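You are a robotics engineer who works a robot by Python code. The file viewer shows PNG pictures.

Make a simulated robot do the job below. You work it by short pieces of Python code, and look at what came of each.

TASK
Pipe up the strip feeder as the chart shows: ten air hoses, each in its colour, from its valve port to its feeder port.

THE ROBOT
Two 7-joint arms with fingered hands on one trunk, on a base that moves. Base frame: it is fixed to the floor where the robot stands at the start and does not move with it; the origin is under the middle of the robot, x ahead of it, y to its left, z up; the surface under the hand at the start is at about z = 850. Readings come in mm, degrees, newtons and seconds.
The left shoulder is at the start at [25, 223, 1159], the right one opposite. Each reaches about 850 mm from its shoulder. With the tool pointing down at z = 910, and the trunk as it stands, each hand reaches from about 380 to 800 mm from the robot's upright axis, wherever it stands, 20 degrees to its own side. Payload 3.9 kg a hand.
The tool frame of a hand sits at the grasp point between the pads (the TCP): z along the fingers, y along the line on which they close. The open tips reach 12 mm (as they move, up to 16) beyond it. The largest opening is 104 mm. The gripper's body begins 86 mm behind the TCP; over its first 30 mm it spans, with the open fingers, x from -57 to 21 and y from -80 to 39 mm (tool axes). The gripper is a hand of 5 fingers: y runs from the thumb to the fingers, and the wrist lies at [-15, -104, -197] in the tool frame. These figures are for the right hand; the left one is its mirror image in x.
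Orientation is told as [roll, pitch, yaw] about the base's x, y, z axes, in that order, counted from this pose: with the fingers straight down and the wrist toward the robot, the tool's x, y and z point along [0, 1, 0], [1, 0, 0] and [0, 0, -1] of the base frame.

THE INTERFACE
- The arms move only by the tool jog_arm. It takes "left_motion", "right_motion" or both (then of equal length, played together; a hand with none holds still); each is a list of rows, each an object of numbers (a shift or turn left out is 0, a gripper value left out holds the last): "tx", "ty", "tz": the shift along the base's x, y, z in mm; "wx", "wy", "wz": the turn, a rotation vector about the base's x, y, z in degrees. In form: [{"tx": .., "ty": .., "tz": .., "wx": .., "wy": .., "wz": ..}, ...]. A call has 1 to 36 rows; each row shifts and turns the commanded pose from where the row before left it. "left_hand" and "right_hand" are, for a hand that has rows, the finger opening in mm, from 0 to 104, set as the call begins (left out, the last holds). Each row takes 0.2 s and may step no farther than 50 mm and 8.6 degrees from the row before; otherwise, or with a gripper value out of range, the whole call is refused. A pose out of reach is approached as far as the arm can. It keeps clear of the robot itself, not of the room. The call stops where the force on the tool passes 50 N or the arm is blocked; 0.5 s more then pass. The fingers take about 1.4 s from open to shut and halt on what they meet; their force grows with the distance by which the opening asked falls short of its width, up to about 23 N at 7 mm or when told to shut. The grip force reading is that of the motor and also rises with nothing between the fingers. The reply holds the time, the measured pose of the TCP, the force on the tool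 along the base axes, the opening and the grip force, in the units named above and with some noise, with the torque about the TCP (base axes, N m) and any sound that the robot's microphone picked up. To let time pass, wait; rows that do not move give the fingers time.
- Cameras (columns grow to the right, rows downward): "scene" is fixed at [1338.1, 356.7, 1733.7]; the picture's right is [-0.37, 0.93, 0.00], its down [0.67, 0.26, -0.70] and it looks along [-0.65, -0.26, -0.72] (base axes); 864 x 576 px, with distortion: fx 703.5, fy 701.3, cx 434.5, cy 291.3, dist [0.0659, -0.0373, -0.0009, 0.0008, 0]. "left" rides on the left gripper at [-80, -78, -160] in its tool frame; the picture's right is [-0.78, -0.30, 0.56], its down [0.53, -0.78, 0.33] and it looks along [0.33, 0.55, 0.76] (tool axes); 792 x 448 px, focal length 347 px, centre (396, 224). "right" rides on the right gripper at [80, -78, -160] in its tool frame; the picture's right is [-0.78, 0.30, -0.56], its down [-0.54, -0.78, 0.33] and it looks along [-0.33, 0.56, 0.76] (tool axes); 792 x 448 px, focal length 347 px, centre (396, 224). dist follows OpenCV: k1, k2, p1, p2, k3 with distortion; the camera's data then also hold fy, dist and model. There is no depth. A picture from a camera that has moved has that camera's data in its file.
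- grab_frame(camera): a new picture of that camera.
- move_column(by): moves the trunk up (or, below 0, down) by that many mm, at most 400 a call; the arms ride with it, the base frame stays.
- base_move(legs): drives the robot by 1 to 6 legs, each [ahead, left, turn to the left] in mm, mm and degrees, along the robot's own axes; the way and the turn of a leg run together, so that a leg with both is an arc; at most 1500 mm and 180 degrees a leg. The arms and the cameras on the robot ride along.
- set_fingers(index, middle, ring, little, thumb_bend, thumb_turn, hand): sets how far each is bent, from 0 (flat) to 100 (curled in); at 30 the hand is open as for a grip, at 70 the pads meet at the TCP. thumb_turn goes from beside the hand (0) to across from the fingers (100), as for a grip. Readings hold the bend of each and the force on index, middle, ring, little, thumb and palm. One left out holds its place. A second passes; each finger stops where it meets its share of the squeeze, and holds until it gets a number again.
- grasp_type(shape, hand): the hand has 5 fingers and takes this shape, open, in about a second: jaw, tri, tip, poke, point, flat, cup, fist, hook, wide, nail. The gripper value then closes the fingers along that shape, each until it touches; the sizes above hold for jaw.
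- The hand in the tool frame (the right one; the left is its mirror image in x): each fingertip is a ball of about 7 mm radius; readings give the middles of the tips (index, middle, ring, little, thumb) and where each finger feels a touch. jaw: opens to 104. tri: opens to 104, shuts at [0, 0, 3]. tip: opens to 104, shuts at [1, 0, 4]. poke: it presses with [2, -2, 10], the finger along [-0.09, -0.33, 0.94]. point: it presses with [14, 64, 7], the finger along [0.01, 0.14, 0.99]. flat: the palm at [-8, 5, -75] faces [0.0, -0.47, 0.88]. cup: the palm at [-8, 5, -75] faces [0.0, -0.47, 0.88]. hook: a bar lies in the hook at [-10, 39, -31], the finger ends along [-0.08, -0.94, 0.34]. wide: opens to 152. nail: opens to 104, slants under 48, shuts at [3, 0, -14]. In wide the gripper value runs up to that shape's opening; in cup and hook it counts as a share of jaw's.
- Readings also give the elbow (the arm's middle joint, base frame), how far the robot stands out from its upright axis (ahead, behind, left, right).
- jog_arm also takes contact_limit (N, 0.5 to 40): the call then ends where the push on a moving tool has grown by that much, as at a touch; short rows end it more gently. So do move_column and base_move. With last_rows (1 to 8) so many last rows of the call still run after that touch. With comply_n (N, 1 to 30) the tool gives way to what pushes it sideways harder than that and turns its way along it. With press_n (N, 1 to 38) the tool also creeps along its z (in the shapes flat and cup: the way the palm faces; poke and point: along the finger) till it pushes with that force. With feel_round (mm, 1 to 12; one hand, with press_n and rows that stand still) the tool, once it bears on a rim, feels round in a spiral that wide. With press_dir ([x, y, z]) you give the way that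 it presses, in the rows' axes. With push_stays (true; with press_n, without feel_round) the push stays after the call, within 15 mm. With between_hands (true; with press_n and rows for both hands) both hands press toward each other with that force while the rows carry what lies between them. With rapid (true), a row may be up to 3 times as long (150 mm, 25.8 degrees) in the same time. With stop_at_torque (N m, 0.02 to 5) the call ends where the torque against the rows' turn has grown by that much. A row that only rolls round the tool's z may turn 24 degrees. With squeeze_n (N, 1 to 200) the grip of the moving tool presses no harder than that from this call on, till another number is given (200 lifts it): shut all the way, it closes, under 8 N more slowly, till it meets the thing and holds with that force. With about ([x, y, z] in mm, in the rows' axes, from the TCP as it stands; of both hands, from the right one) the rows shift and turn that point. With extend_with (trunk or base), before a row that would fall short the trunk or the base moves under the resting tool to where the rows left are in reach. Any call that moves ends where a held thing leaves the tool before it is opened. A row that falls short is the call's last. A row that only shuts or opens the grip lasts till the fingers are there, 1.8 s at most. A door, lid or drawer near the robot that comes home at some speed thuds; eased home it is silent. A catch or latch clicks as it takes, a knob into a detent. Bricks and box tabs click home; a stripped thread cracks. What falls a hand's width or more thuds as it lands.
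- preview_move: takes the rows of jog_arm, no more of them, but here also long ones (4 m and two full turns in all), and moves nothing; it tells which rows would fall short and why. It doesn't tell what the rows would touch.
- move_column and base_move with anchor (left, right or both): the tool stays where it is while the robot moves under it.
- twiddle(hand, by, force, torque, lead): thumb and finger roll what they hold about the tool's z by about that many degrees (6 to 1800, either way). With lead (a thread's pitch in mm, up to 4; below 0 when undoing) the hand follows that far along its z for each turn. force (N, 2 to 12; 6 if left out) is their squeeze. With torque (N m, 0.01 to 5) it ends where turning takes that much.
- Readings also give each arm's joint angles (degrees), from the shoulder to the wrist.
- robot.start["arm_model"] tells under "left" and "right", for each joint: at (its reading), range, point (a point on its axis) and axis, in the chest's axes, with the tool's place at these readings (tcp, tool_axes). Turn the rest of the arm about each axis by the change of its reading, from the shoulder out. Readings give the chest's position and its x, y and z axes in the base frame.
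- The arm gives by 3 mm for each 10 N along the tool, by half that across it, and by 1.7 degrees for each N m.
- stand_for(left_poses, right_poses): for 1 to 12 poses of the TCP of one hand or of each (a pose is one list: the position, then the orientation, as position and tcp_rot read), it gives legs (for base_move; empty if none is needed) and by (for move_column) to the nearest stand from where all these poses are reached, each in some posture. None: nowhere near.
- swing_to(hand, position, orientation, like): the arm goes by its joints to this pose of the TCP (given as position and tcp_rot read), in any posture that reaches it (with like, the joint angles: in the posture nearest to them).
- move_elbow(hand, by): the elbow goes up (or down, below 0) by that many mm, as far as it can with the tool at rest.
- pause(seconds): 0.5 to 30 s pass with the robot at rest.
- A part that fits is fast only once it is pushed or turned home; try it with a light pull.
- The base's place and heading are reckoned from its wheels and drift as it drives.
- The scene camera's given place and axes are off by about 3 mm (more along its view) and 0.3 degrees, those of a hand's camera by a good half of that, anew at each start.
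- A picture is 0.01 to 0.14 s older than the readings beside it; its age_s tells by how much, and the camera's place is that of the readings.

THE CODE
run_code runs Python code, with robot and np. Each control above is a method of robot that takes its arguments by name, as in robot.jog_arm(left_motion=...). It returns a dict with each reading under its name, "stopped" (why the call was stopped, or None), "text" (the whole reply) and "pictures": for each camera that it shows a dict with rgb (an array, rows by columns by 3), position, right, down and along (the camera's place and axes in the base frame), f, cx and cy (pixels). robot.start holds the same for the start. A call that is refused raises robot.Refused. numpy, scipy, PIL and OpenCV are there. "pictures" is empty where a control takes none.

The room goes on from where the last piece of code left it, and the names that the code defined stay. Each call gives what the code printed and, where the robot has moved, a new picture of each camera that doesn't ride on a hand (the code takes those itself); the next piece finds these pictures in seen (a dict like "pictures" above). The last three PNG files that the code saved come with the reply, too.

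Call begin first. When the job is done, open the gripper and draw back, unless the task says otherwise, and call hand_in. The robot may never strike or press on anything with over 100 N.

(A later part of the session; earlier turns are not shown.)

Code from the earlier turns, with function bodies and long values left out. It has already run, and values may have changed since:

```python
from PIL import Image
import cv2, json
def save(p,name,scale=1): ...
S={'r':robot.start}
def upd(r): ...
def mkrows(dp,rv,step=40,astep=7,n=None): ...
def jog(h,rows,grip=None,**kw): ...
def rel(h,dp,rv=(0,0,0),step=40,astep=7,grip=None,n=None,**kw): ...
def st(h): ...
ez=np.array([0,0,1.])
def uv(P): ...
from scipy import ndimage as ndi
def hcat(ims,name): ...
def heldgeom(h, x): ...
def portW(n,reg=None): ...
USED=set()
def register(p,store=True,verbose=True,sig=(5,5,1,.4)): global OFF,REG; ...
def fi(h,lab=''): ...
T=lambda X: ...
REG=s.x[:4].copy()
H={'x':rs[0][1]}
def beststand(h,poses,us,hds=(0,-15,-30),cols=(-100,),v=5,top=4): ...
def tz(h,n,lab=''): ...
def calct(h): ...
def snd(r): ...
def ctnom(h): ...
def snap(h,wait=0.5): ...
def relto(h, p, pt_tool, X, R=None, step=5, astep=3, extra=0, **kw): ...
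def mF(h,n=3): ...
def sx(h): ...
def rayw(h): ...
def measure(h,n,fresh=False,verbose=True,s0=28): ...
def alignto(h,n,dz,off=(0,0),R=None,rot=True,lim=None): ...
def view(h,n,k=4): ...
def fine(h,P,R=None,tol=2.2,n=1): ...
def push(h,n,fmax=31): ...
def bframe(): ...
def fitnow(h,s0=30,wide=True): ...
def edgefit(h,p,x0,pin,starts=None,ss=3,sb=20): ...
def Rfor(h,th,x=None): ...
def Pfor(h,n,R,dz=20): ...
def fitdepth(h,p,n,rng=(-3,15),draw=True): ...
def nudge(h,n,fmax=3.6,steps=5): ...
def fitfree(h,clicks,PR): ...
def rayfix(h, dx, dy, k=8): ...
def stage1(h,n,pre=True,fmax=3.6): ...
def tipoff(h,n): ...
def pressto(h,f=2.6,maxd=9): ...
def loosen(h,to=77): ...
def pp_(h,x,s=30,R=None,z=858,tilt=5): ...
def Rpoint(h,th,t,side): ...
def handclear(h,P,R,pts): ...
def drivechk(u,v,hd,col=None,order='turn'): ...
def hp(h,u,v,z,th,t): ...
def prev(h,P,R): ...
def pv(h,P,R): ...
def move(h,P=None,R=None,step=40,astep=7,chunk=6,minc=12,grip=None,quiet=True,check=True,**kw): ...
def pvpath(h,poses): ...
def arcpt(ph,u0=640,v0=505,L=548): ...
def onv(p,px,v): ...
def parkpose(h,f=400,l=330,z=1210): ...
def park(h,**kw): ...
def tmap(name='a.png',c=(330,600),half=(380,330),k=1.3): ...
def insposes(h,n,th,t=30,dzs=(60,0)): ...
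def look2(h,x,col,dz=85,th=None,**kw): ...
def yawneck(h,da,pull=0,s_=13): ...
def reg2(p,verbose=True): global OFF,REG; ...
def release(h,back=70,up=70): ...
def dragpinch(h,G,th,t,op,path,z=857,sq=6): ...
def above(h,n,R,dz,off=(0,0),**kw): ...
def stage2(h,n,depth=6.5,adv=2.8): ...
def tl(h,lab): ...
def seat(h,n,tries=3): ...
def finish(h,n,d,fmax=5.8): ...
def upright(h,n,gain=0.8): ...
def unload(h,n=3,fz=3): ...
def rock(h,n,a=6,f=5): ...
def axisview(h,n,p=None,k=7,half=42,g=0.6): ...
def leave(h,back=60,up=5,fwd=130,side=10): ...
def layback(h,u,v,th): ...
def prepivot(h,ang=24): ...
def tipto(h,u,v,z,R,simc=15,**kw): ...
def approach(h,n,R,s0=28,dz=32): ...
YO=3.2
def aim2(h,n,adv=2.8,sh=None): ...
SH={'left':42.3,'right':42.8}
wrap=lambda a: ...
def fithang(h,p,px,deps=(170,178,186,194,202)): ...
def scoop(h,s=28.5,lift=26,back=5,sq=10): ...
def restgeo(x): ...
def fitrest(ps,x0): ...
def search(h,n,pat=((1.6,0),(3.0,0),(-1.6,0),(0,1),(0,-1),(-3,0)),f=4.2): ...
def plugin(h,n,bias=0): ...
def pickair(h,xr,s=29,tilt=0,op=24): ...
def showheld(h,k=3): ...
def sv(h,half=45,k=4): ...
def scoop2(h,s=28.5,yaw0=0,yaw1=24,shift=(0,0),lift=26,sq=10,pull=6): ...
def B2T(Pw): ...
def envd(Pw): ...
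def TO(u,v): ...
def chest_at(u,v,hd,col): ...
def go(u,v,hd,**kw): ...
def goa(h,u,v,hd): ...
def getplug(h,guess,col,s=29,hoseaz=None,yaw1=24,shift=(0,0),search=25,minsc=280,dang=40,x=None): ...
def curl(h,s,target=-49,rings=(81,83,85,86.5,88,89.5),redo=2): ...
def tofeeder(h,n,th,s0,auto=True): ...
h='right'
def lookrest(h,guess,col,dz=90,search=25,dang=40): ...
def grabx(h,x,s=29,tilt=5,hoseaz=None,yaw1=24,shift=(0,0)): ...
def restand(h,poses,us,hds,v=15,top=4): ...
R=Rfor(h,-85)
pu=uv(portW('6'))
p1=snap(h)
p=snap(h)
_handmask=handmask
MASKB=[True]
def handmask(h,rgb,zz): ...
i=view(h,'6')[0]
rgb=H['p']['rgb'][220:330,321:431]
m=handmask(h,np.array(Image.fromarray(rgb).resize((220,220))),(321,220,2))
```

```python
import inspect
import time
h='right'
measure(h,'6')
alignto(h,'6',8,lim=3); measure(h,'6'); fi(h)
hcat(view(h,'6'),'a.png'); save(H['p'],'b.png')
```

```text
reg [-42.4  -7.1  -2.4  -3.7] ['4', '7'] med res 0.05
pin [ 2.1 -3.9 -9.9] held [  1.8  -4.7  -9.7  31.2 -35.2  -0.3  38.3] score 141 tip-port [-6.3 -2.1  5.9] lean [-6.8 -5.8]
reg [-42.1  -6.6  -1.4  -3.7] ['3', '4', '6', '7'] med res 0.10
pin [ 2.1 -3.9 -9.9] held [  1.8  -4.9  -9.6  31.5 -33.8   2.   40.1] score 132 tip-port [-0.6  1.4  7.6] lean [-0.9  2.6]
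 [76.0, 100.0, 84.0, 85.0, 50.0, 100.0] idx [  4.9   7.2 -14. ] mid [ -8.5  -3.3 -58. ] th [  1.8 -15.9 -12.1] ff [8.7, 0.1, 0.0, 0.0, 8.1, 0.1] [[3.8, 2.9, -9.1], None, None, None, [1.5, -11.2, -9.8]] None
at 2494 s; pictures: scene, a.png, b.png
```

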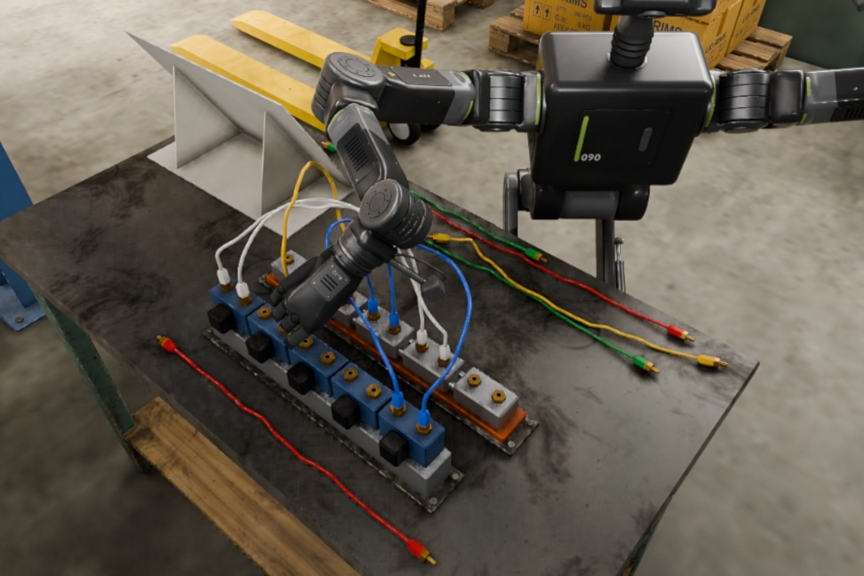

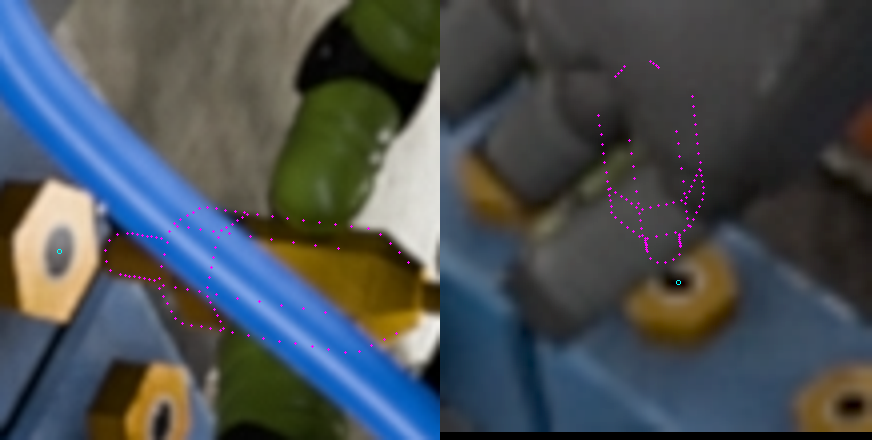

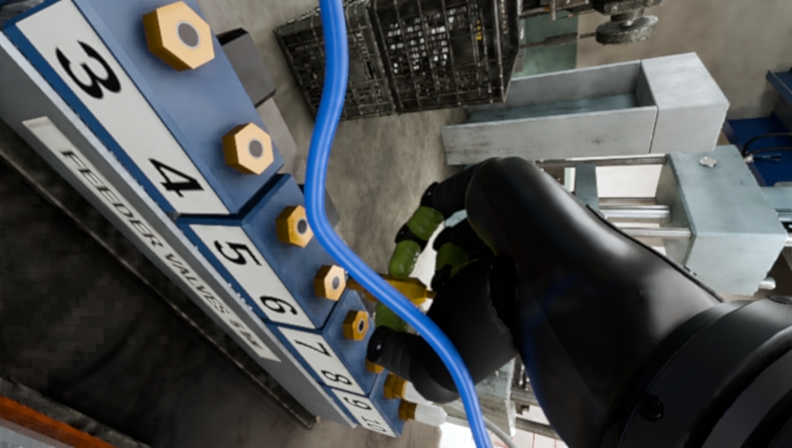

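```python
alignto(h,'6',6,lim=3); measure(h,'6')
ok=plugin(h,'6'); print(ok); fi(h); save(snap(h),'c.png')
```

```text
reg [-41.4  -7.5  -1.3  -3.8] ['3', '4', '6', '7'] med res 0.09
pin [ 2.1 -3.9 -9.9] held [  1.8  -4.7  -9.7  30.8 -34.7  -0.6  36.7] score 132 tip-port [ 1.1 -0.4  6.9] lean [ 0.8 -2.4]
reg [-41.6  -5.7  -1.6  -3.6] ['3', '4', '6', '7'] med res 0.21
pin [ 2.1 -3.9 -9.9] held [  1.7  -4.5  -9.7  30.7 -35.4  -0.3  34.5] score 138 tip-port [-0.4 -1.2  4.1] lean [ 0.3 -0.3]
reg [-42.7  -7.7  -3.1  -3.8] ['3', '4', '6', '7'] med res 0.22
pin [ 2.1 -3.9 -9.9] held [  1.8  -5.   -9.6  30.8 -34.3   0.3  42.1] score 137 tip-port [-0.2  0.6  3.8] lean [-0.7  1.1]
STOPPED: stopped in row 7 (right hand): the force on the tool changed by as much as was asked; the commanded pose now lies on the row's line, as far along as the tool got
6 depth -2.1 lean -0.2 score 124
unloaded [ 0.  -0.1  0.2]
6 depth -0.2 lean 3.8 score 111
 try 0 e -3.7 3.3 down 6.0 [0.3 0.1 4.9]
6 depth 4.3 lean 1.8 score 113
 try 1 e -1.7 -3.0 down 6.0 [ 1.  -0.3  4.6]
  nudge [0.6 0.  5.7] 10.8 9.4
  nudge [0.3 0.4 7.1] 11.2 10.3
6 depth -1.9 lean 3.1 score 127
too shallow
False
 [76.0, 100.0, 84.0, 85.0, 50.0, 100.0] idx [  4.9   7.2 -14. ] mid [ -8.5  -3.3 -58. ] th [  0.7 -16.6 -12.7] ff [11.3, 0.0, 0.0, 0.0, 10.2, 0.0] [[1.5, 3.2, -9.7], None, None, None, [-0.6, -11.0, -9.4]] None
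at 2519 s; pictures: scene, b.png, a.png, c.png
```

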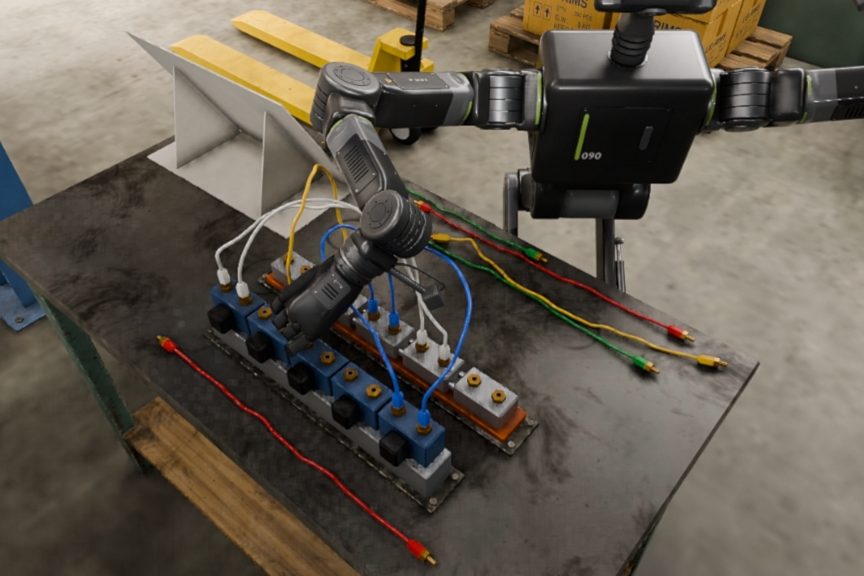

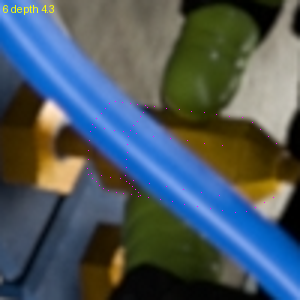

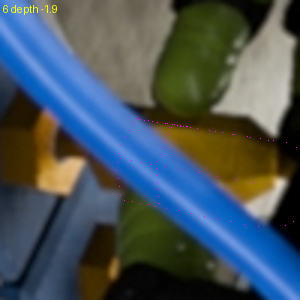

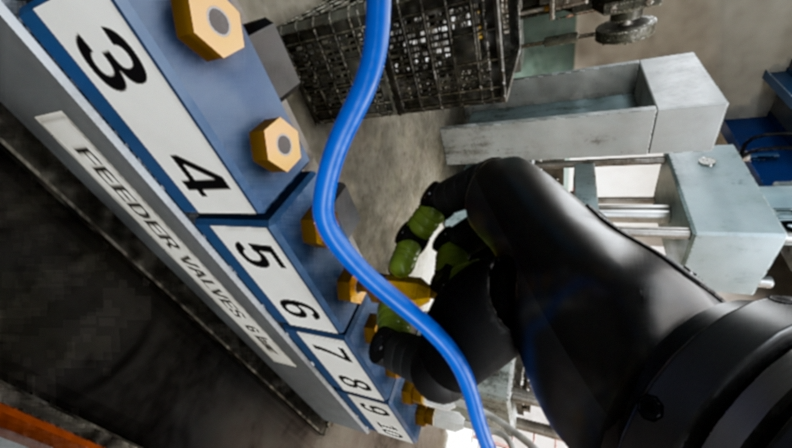

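```python
p=snap(h); register(p); print(REG)
P,R=p['tool']; tip,a,_=heldgeom(h,H['x']); print('tip-port by held model',uv(P+R@tip-portW('6')),H['x'])
print(mF(h,3)-H['F0'])
from PIL import Image
im=Image.fromarray(p['rgb'][240:340,320:450]).resize((1040,800),Image.BICUBIC)
arr=np.array(im).astype(float); arr=255*(arr/255)**0.6
Image.fromarray(arr.astype(np.uint8)).save('a.png')
```

```text
reg [-41.2  -6.9  -3.   -3.9] ['3', '4'] med res 0.08
[-41.2  -6.9  -3.   -3.9]
tip-port by held model [ 1.  -0.3 -6.4] [  1.7  -4.8  -9.6  28.9 -39.7  -3.2  13.1]
[0.4 0.4 6.8]
at 2520 s; pictures: scene, a.png
```

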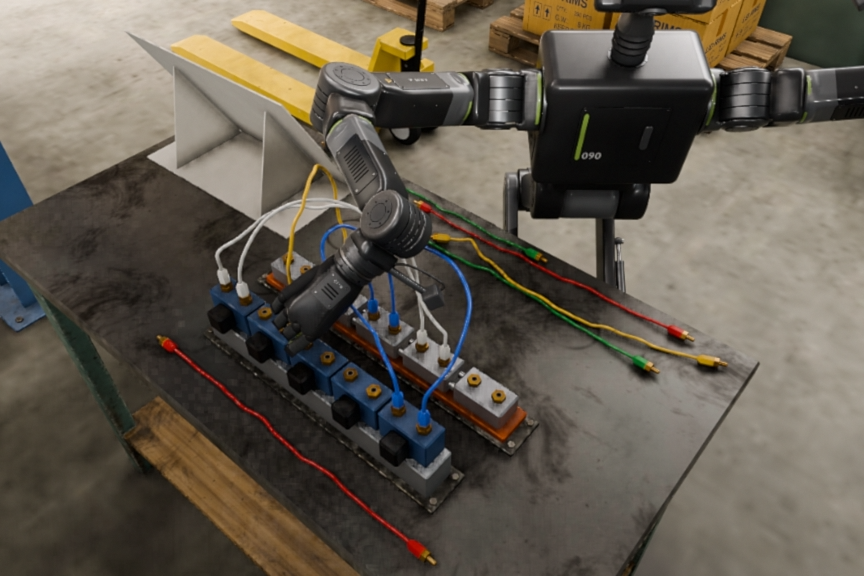

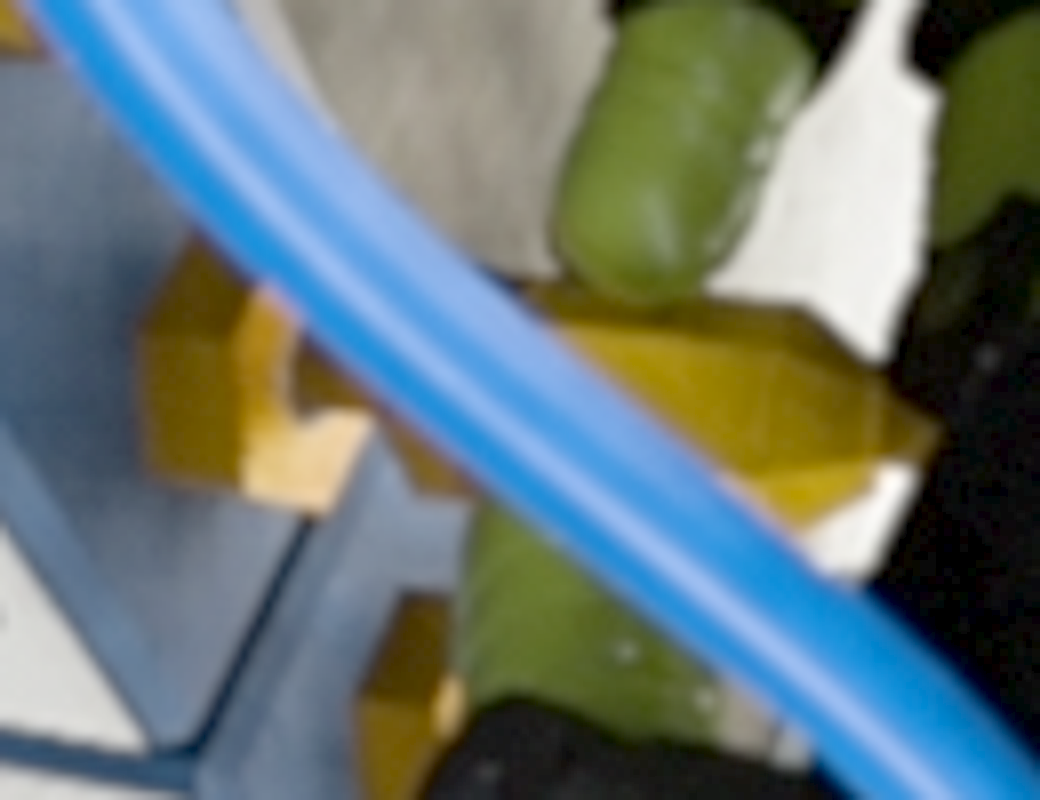

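```python
d,im=fitdepth(h,p,'6',rng=(3,15)); im.resize((800,800)).save('a.png'); print(d,SH,YO)
import dis
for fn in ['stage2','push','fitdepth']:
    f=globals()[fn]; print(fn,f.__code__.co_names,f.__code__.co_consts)
```

```text
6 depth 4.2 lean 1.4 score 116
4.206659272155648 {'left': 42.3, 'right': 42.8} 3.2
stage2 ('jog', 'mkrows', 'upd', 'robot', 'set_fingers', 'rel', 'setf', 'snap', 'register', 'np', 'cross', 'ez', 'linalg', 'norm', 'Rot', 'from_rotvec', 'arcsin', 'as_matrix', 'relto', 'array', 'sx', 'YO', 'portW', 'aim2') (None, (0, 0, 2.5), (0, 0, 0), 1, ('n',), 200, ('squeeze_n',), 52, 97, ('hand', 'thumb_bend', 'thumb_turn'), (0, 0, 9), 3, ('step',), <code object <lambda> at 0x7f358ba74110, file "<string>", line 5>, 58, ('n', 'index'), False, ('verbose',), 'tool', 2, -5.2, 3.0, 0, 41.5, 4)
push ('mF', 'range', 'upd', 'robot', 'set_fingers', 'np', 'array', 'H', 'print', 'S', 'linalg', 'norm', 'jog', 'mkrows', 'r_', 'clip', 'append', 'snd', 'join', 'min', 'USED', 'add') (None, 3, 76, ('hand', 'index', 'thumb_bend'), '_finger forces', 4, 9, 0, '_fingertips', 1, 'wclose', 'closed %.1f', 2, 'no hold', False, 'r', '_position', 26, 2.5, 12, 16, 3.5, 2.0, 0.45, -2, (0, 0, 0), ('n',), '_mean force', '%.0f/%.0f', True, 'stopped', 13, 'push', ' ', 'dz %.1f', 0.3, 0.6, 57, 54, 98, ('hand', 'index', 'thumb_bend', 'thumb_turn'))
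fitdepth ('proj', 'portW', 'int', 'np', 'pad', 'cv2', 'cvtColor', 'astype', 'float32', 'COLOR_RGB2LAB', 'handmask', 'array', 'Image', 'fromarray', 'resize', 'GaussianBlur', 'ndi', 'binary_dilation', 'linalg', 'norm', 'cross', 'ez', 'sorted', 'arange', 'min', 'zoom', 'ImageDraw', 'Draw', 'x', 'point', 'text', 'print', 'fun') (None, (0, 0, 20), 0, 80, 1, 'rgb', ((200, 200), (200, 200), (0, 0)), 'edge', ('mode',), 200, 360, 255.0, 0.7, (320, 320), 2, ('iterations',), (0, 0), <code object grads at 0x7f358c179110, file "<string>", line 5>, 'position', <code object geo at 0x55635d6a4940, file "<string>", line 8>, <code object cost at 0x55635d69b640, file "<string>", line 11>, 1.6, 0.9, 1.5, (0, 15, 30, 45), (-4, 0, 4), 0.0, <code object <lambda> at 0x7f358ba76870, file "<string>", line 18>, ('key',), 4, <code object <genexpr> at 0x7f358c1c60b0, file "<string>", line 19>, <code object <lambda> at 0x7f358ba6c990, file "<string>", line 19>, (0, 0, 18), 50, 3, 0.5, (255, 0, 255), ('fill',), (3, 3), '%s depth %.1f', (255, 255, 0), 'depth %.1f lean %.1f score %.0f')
at 2520 s; pictures: a.png
```

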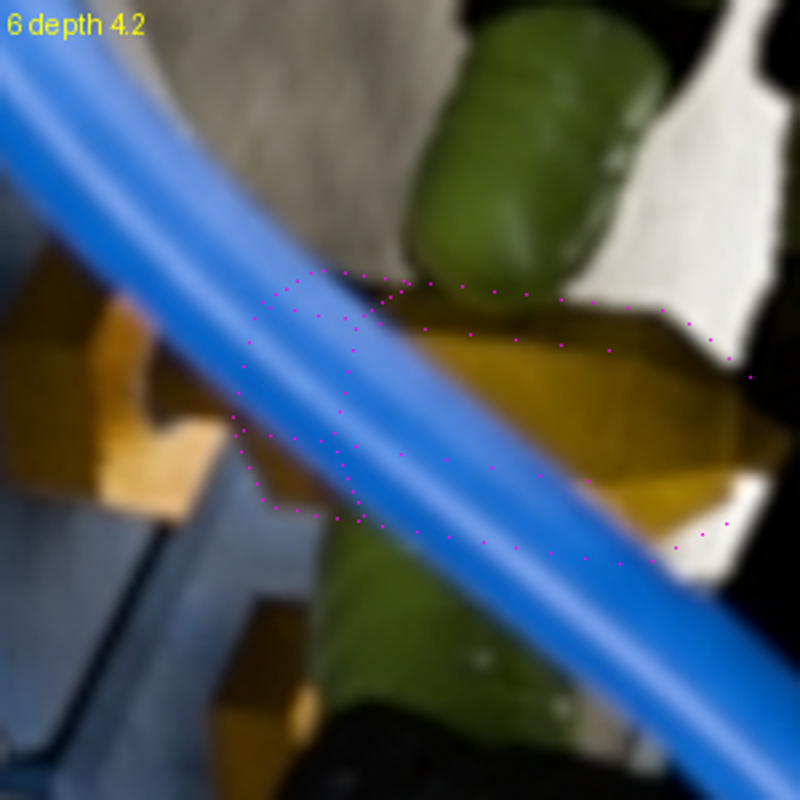

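```python
_fitdepth=fitdepth
DMIN=[3]
def fitdepth(h,p,n,rng=(-3,15),draw=True):
    if DMIN[0] is not None: rng=(max(rng[0],DMIN[0]),rng[1])
    return _fitdepth(h,p,n,rng=rng,draw=draw)
e,wh=tipoff(h,'6'); l=np.cross(ez,wh)
for d_ in (wh*1.5,-wh*3,wh*1.5+l*1.2,-l*2.4,l*1.2):
    r=jog(h,mkrows(d_,(0,0,0),n=1)+[{}]*3); F=np.array(r[h+'_mean force'])-H['F0']; print(np.round([F@wh,F@l,F[2]],1))
p=snap(h); register(p); d,im=fitdepth(h,p,'6'); im.resize((600,600)).save('a.png'); fi(h)
```

```text
[-1.1 -0.   7. ]
[-0.   0.3  5. ]
[-1.8 -1.4  4. ]
[-1.   1.2  4.2]
[-1.7 -0.3  3.7]
reg [-42.4  -8.4  -2.9  -3.9] ['3', '4'] med res 0.13
6 depth 13.9 lean -1.5 score 114
 [76.0, 100.0, 84.0, 85.0, 50.0, 100.0] idx [  6.    6.4 -14.1] mid [ -8.5  -3.3 -58. ] th [  0.7 -16.6 -12.7] ff [10.5, 0.0, 0.0, 0.0, 10.2, 0.0] [[3.2, 3.2, -9.9], None, None, None, [-1.0, -11.4, -10.4]] None
at 2525 s; pictures: scene, a.png
```

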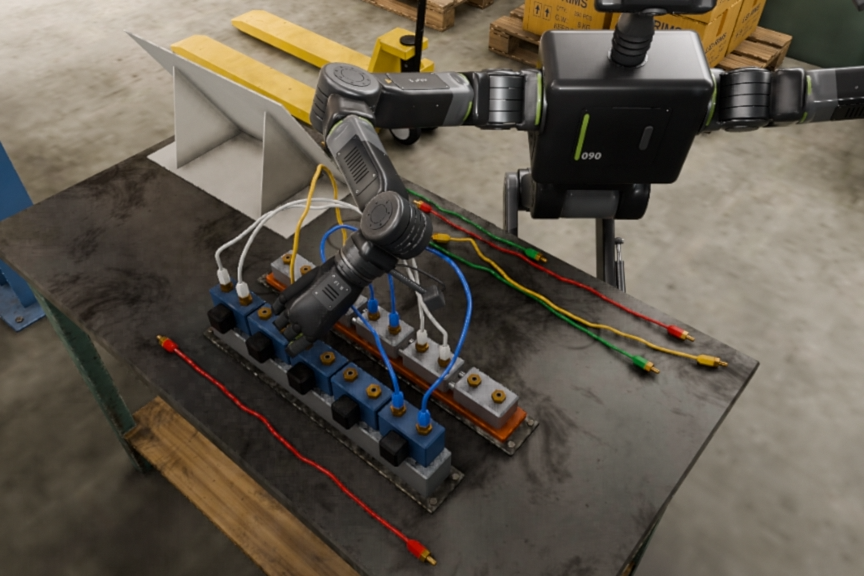

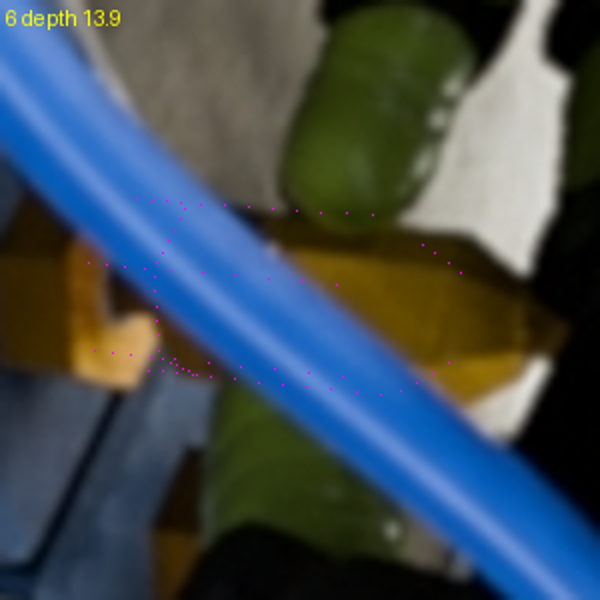

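```python
DR=[None]
def fitdepth(h,p,n,rng=(-3,15),draw=True):
    if DR[0] is not None: rng=DR[0]
    return _fitdepth(h,p,n,rng=rng,draw=draw)
DR[0]=(4,9)
for d_ in (np.array([0,0,-1.])-wh*1.0,-l*0.6):
    r=jog(h,mkrows(d_,(0,0,0),n=1)+[{}]*3); F=np.array(r[h+'_mean force'])-H['F0']; print(np.round([F@wh,F@l,F[2]],1))
p=snap(h); register(p); d,im=fitdepth(h,p,'6'); im.resize((600,600)).save('a.png'); fi(h)
```

```text
[-0.7  0.   5.8]
[-0.3  0.1  5.6]
reg [-42.3  -8.3  -2.9  -3.9] ['3', '4'] med res 0.09
6 depth 3.8 lean 4.7 score 126
 [76.0, 100.0, 84.0, 85.0, 50.0, 100.0] idx [  6.    6.4 -14.1] mid [ -8.5  -3.3 -58. ] th [  0.7 -16.6 -12.7] ff [11.2, 0.0, 0.0, 0.1, 10.1, 0.0] [[3.1, 3.5, -9.8], None, None, None, [0.2, -10.8, -11.2]] None
at 2528 s; pictures: scene, a.png
```

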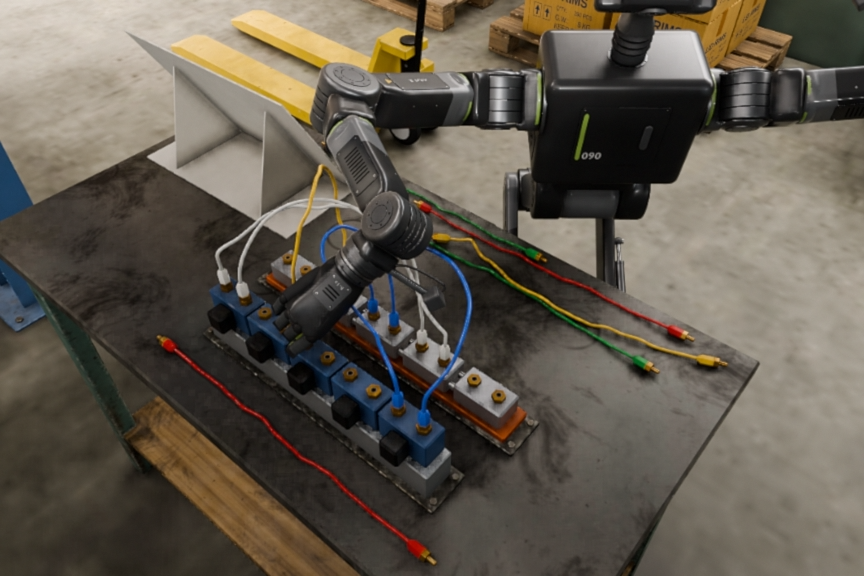

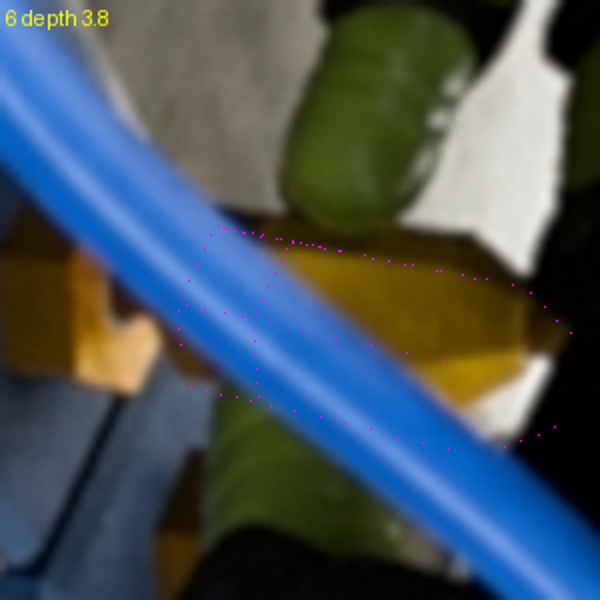

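```python
FIXD=[None]
def fitdepth(h,p,n,rng=(-3,15),draw=True):
    if DR[0] is not None: rng=DR[0]
    d,im=_fitdepth(h,p,n,rng=rng,draw=draw)
    return (d if FIXD[0] is None else FIXD[0]),im
FIXD[0]=6.2; DR[0]=(5,8)
loosen(h); d2,im=stage2(h,'6',6.2); im.resize((600,600)).save('a.png'); fi(h); save(snap(h),'b.png')
```

```text
loosened [76.0, 100.0, 79.0, 81.0, 50.0, 100.0] [-24.4, -10.0, -18.6] [11.1, 0.0, 0.0, 0.0, 10.0, 0.0]
6 depth 6.8 lean 3.6 score 159
pinch error [ 0.9  0.1 -0.9]
 [57.0, 100.0, 77.0, 77.0, 51.0, 99.0] idx [ 6.1 23.5  4.3] mid [ -9.8  -3.5 -58.6] th [  2.4 -33.7   3. ] ff [0.0, 0.0, 0.0, 0.0, 0.1, 0.0] None None
at 2537 s; pictures: scene, a.png, b.png
```

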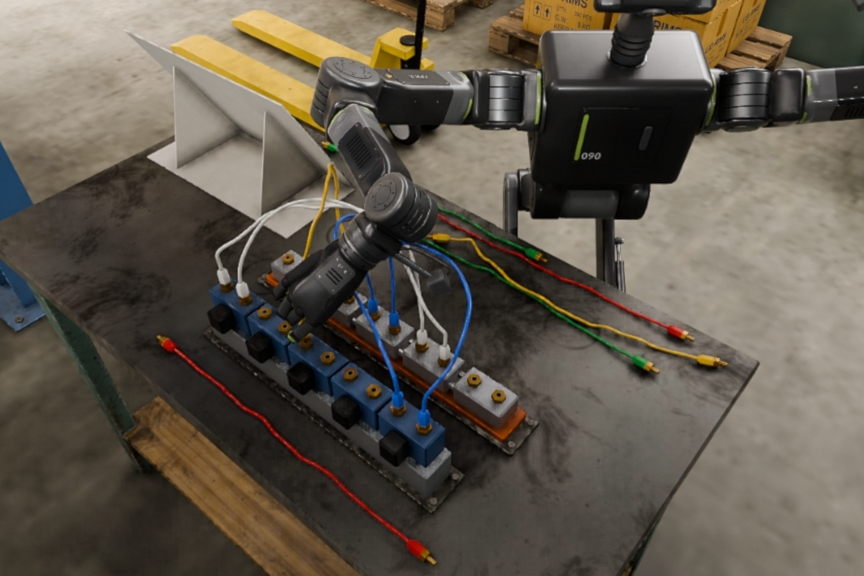

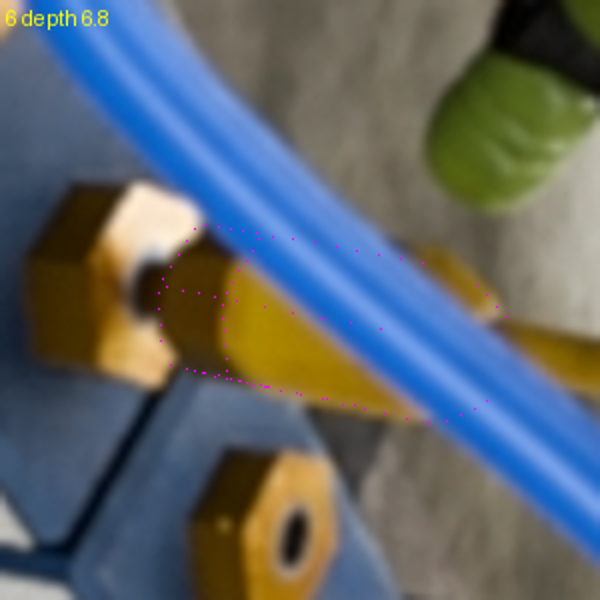

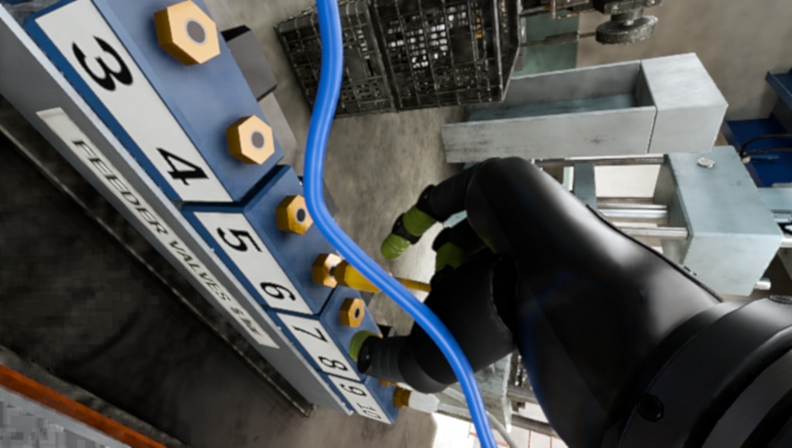

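```python
FIXD[0]=None; DR[0]=(5,15)
aim2(h,'6',3.3)
ok,d3,im=seat(h,'6'); im.resize((600,600)).save('a.png'); print(ok,d3); fi(h); save(snap(h),'b.png')
```

```text
6 depth 7.1 lean 3.8 score 166
pinch error [-0.7 -0.1  0.9]
closed 21.3 [13.7, 0.0, 0.0, 0.1, 15.0, 0.0]
push 5/0 8/1 11/1 14/1 6/2 dz -14.8 False
6 depth 13.1 lean -0.8 score 145
False 13.089499466099985
 [56.0, 100.0, 77.0, 77.0, 54.0, 99.0] idx [ 6.  25.5  3.8] mid [ -9.8  -3.5 -58.6] th [  3.1 -28.7   3.7] ff [0.0, 0.0, 0.1, 0.0, 0.0, 0.0] None None
at 2550 s; pictures: scene, a.png, b.png
```

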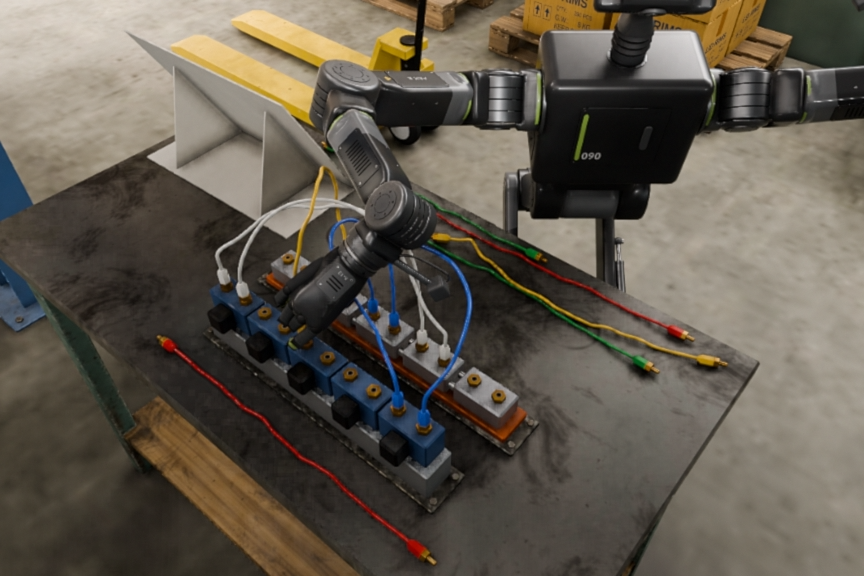

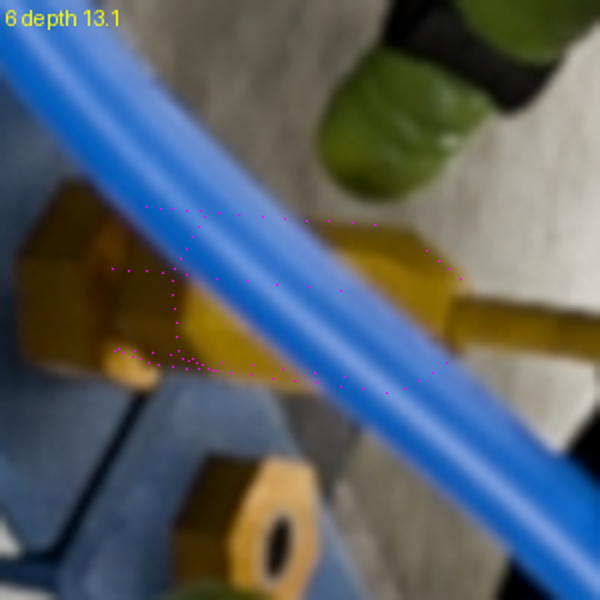

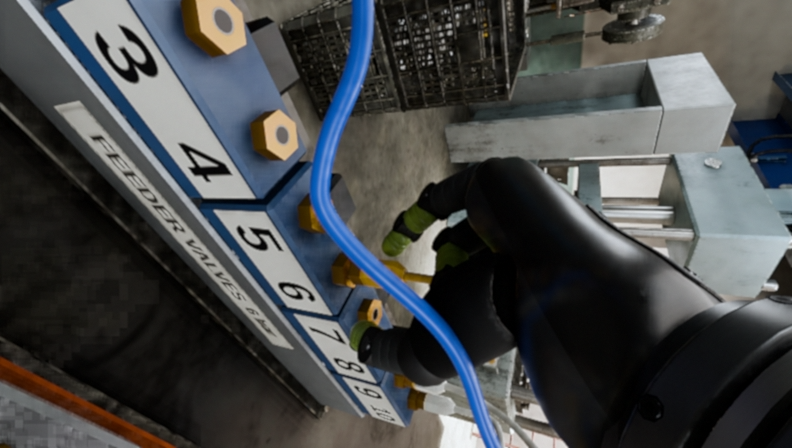

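```python
DR[0]=(11,15)
aim2(h,'6',2.8); aim2(h,'6',2.8)
ok=push(h,'6',fmax=26); p=snap(h); register(p); d,im=fitdepth(h,p,'6'); im.resize((600,600)).save('a.png'); print(ok,d); fi(h); save(p,'b.png')
```

```text
6 depth 12.9 lean -0.0 score 145
pinch error [-1.5 -1.2 -7.5]
6 depth 11.4 lean 0.8 score 147
pinch error [ 0.1 -0.3 -2.5]
closed 17.6 [4.5, 0.0, 0.0, 0.1, 6.0, 0.0]
push 8/1 13/1 18/2 21/2 22/1 25/1 27/1 27/1 27/0 27/1 28/0 28/0 28/1 27/1 28/1 27/1 27/1 26/0 28/1 27/1 27/0 28/1 27/0 29/1 29/1 30/1 dz -5.0 False
reg [-40.6  -6.5  -2.1  -3.8] ['3', '4', '7'] med res 0.11
6 depth 13.9 lean 1.3 score 187
False 13.908090440247754
 [56.0, 100.0, 77.0, 77.0, 53.0, 99.0] idx [ 5.7 25.8  4.2] mid [ -9.8  -3.5 -58.6] th [  3.  -28.6   3.1] ff [0.0, 0.0, 0.0, 0.1, 0.0, 0.0] None None
at 2592 s; pictures: scene, a.png, b.png
```

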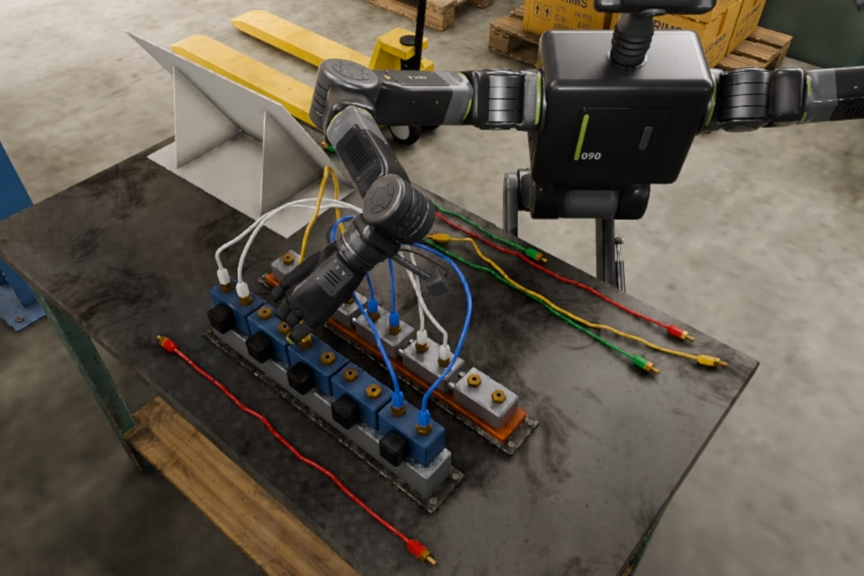

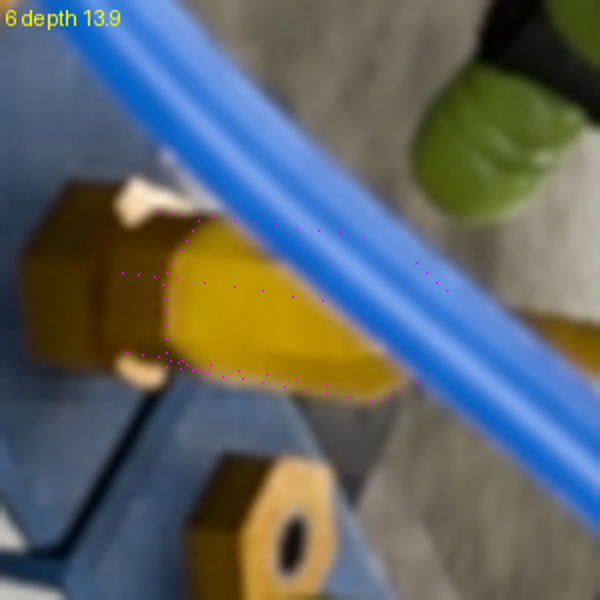

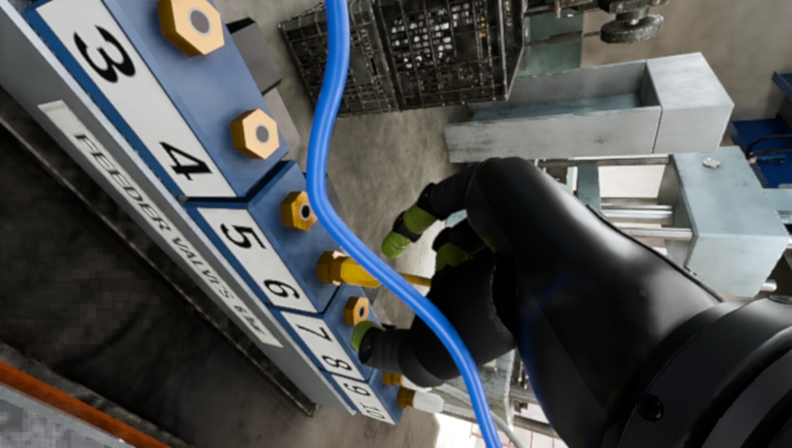

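```python
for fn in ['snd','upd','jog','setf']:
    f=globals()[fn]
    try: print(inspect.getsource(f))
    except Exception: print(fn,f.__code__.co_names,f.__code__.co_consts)
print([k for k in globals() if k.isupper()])
print(S.keys()); print(S['r']['text'])
dis.dis(push)
```

```text
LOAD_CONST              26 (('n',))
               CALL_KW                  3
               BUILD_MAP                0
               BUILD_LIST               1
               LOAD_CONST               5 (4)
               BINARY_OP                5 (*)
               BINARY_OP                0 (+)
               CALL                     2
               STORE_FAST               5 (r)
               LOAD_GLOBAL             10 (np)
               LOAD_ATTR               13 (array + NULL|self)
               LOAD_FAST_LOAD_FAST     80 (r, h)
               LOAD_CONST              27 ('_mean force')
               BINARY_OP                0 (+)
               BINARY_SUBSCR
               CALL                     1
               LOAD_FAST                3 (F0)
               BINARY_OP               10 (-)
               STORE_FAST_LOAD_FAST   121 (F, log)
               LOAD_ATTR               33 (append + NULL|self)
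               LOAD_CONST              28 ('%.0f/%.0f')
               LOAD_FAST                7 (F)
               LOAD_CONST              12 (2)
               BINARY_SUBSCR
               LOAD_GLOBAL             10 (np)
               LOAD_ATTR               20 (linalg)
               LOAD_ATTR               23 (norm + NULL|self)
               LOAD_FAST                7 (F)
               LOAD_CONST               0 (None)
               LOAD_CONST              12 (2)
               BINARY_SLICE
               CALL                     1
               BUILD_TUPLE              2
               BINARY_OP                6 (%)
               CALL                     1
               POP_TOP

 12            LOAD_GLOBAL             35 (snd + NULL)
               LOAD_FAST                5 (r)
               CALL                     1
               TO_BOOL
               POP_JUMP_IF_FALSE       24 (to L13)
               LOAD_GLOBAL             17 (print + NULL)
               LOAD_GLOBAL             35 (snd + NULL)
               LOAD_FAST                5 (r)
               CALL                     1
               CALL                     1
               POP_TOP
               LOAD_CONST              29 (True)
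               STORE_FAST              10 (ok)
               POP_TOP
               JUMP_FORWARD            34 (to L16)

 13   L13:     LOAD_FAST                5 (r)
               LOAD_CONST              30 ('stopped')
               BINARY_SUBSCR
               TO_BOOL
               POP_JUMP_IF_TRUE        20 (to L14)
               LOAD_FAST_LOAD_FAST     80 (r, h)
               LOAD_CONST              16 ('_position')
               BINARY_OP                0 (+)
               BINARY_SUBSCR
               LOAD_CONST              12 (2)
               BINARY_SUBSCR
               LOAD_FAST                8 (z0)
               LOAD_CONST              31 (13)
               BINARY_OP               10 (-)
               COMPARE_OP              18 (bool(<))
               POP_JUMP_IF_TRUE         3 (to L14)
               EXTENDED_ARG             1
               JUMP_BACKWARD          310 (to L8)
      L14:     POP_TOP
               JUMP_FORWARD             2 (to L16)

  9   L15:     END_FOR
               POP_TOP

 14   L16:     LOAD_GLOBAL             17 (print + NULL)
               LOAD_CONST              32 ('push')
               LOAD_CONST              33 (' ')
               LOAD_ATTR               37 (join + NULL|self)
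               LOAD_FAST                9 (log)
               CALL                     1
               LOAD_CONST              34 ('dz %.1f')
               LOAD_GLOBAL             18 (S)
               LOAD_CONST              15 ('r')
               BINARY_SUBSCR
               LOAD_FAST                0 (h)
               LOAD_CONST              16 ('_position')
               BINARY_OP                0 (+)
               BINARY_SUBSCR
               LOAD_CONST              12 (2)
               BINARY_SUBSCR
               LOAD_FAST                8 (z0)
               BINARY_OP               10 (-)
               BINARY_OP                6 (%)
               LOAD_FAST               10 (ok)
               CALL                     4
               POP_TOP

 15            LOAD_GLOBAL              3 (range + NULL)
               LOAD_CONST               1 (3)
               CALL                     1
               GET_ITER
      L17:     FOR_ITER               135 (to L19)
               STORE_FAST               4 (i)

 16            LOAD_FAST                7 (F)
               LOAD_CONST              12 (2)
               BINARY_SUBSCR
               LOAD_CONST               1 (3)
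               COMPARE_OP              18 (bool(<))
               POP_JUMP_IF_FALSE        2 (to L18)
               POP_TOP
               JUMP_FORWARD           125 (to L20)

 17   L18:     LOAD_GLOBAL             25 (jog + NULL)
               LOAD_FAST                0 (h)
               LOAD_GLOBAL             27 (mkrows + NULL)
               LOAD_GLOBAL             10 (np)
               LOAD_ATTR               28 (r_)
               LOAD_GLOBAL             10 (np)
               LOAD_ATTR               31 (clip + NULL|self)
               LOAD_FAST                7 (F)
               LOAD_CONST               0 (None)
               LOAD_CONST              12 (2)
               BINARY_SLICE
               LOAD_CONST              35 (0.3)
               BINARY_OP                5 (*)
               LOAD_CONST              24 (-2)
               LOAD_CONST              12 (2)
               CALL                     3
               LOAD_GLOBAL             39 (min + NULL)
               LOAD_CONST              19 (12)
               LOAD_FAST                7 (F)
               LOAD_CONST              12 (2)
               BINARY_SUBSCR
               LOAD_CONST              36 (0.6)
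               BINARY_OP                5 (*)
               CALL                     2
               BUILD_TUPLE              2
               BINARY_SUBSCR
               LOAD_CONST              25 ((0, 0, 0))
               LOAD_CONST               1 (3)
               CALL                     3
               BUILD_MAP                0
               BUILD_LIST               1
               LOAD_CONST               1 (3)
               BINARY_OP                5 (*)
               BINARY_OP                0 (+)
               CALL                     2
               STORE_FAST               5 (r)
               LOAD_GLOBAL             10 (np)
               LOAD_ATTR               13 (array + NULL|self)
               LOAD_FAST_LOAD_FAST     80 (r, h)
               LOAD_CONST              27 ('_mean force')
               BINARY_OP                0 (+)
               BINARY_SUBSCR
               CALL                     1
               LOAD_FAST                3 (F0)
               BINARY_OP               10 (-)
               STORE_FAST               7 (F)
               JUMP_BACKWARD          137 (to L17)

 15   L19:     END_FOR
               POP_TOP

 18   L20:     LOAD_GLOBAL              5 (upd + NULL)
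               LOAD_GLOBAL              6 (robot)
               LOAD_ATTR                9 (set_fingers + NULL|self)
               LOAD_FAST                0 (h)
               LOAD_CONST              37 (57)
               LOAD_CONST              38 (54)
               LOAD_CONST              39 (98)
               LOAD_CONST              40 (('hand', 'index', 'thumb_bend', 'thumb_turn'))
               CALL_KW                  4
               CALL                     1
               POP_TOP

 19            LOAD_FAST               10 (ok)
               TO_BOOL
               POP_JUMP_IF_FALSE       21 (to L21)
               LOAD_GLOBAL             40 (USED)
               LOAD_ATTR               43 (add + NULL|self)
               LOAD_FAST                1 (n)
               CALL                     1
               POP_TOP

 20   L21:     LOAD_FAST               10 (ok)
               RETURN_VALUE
at 2592 s; pictures: none, as the robot has not moved
```

```python
_upd=upd
SND=[]
def upd(r,*a,**k):
    try:
        s=snd(r)
        if s: SND.append((r.get('time'),s)); print('   [sound]',s)
    except Exception as e: pass
    return _upd(r,*a,**k)
def pulltest(h,n,f=7,sh=30):
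    FIXD[0]=13.5; aim2(h,n,2.0,sh); aim2(h,n,2.0,sh); FIXD[0]=None
    F0=mF(h,3); upd(robot.set_fingers(hand=h,index=76,thumb_bend=76)); fi(h); log=[]; up=0
    for i in range(8):
        r=jog(h,mkrows((0,0,1.2),(0,0,0),n=1)+[{}]*3); up+=1.2; F=np.array(r[h+'_mean force'])-F0; log.append(round(F[2],1))
        if F[2]<-f: break
    p=snap(h); register(p,verbose=False); d,im=fitdepth(h,p,n); print('pull',log)
    jog(h,mkrows((0,0,-up),(0,0,0),n=2)+[{}]*2); upd(robot.set_fingers(hand=h,index=57,thumb_bend=54,thumb_turn=98))
    return d,im
DR[0]=(8,15)
d,im=pulltest(h,'6'); im.resize((600,600)).save('a.png')
```

```text
6 depth 13.9 lean 1.8 score 186
pinch error [-4.  -0.2 14.6]
6 depth 14.0 lean -0.5 score 145
pinch error [-0.3  0.6  0.9]
 [63.0, 100.0, 77.0, 77.0, 72.0, 100.0] idx [ 7.6 17.1  2.9] mid [ -9.8  -3.5 -58.6] th [ 3.4 -4.6  2.1] ff [11.6, 0.0, 0.0, 0.0, 15.4, 0.1] [[6.6, 12.9, 3.1], None, None, None, [4.4, 0.1, 1.4]] None
6 depth 13.9 lean -1.5 score 117
pull [np.float64(0.4), np.float64(-2.6), np.float64(-4.4), np.float64(-4.2), np.float64(-6.0), np.float64(-6.9), np.float64(-8.8)]
at 2606 s; pictures: scene, a.png
```

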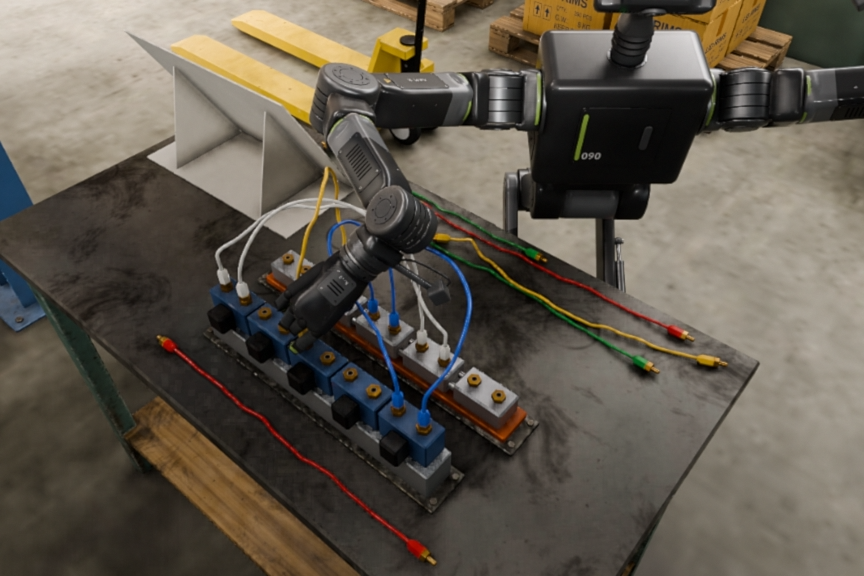

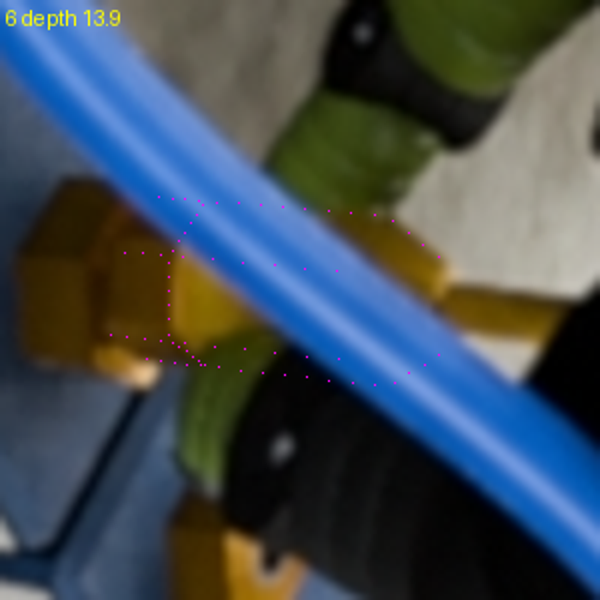

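```python
USED.add('6'); DR[0]=None; FIXD[0]=None; MASKB[0]=True
print(USED)
rel(h,(0,0,12),step=4)
release(h,back=45,up=120); st(h); fi(h); save(snap(h),'a.png')
```

```text
{'C', '6', 'G', '1', '10', '9', 'E', 'D', 'F', '2'}
right t 2616.7 pos [790.3, -47.9, 1168.4] rot [-35.3, 0.3, -13.1] F [0.1, 0.7, 0.9] T [-0.01, 0.0, 0.02] w 39.8 gf 0.1 ff [0.1, 0.0, 0.0, 0.0, 0.0, 0.1] q [140.5, 34.3, -115.6, 53.0, -112.4, 98.2, -158.4]
 [56.0, 100.0, 50.0, 50.0, 55.0, 99.0] idx [ 6.1 24.3  4. ] mid [ -8.   -2.8 -57.3] th [  2.8 -28.7   3.7] ff [0.1, 0.0, 0.0, 0.0, 0.0, 0.1] None None
at 2617 s; pictures: scene, a.png
```

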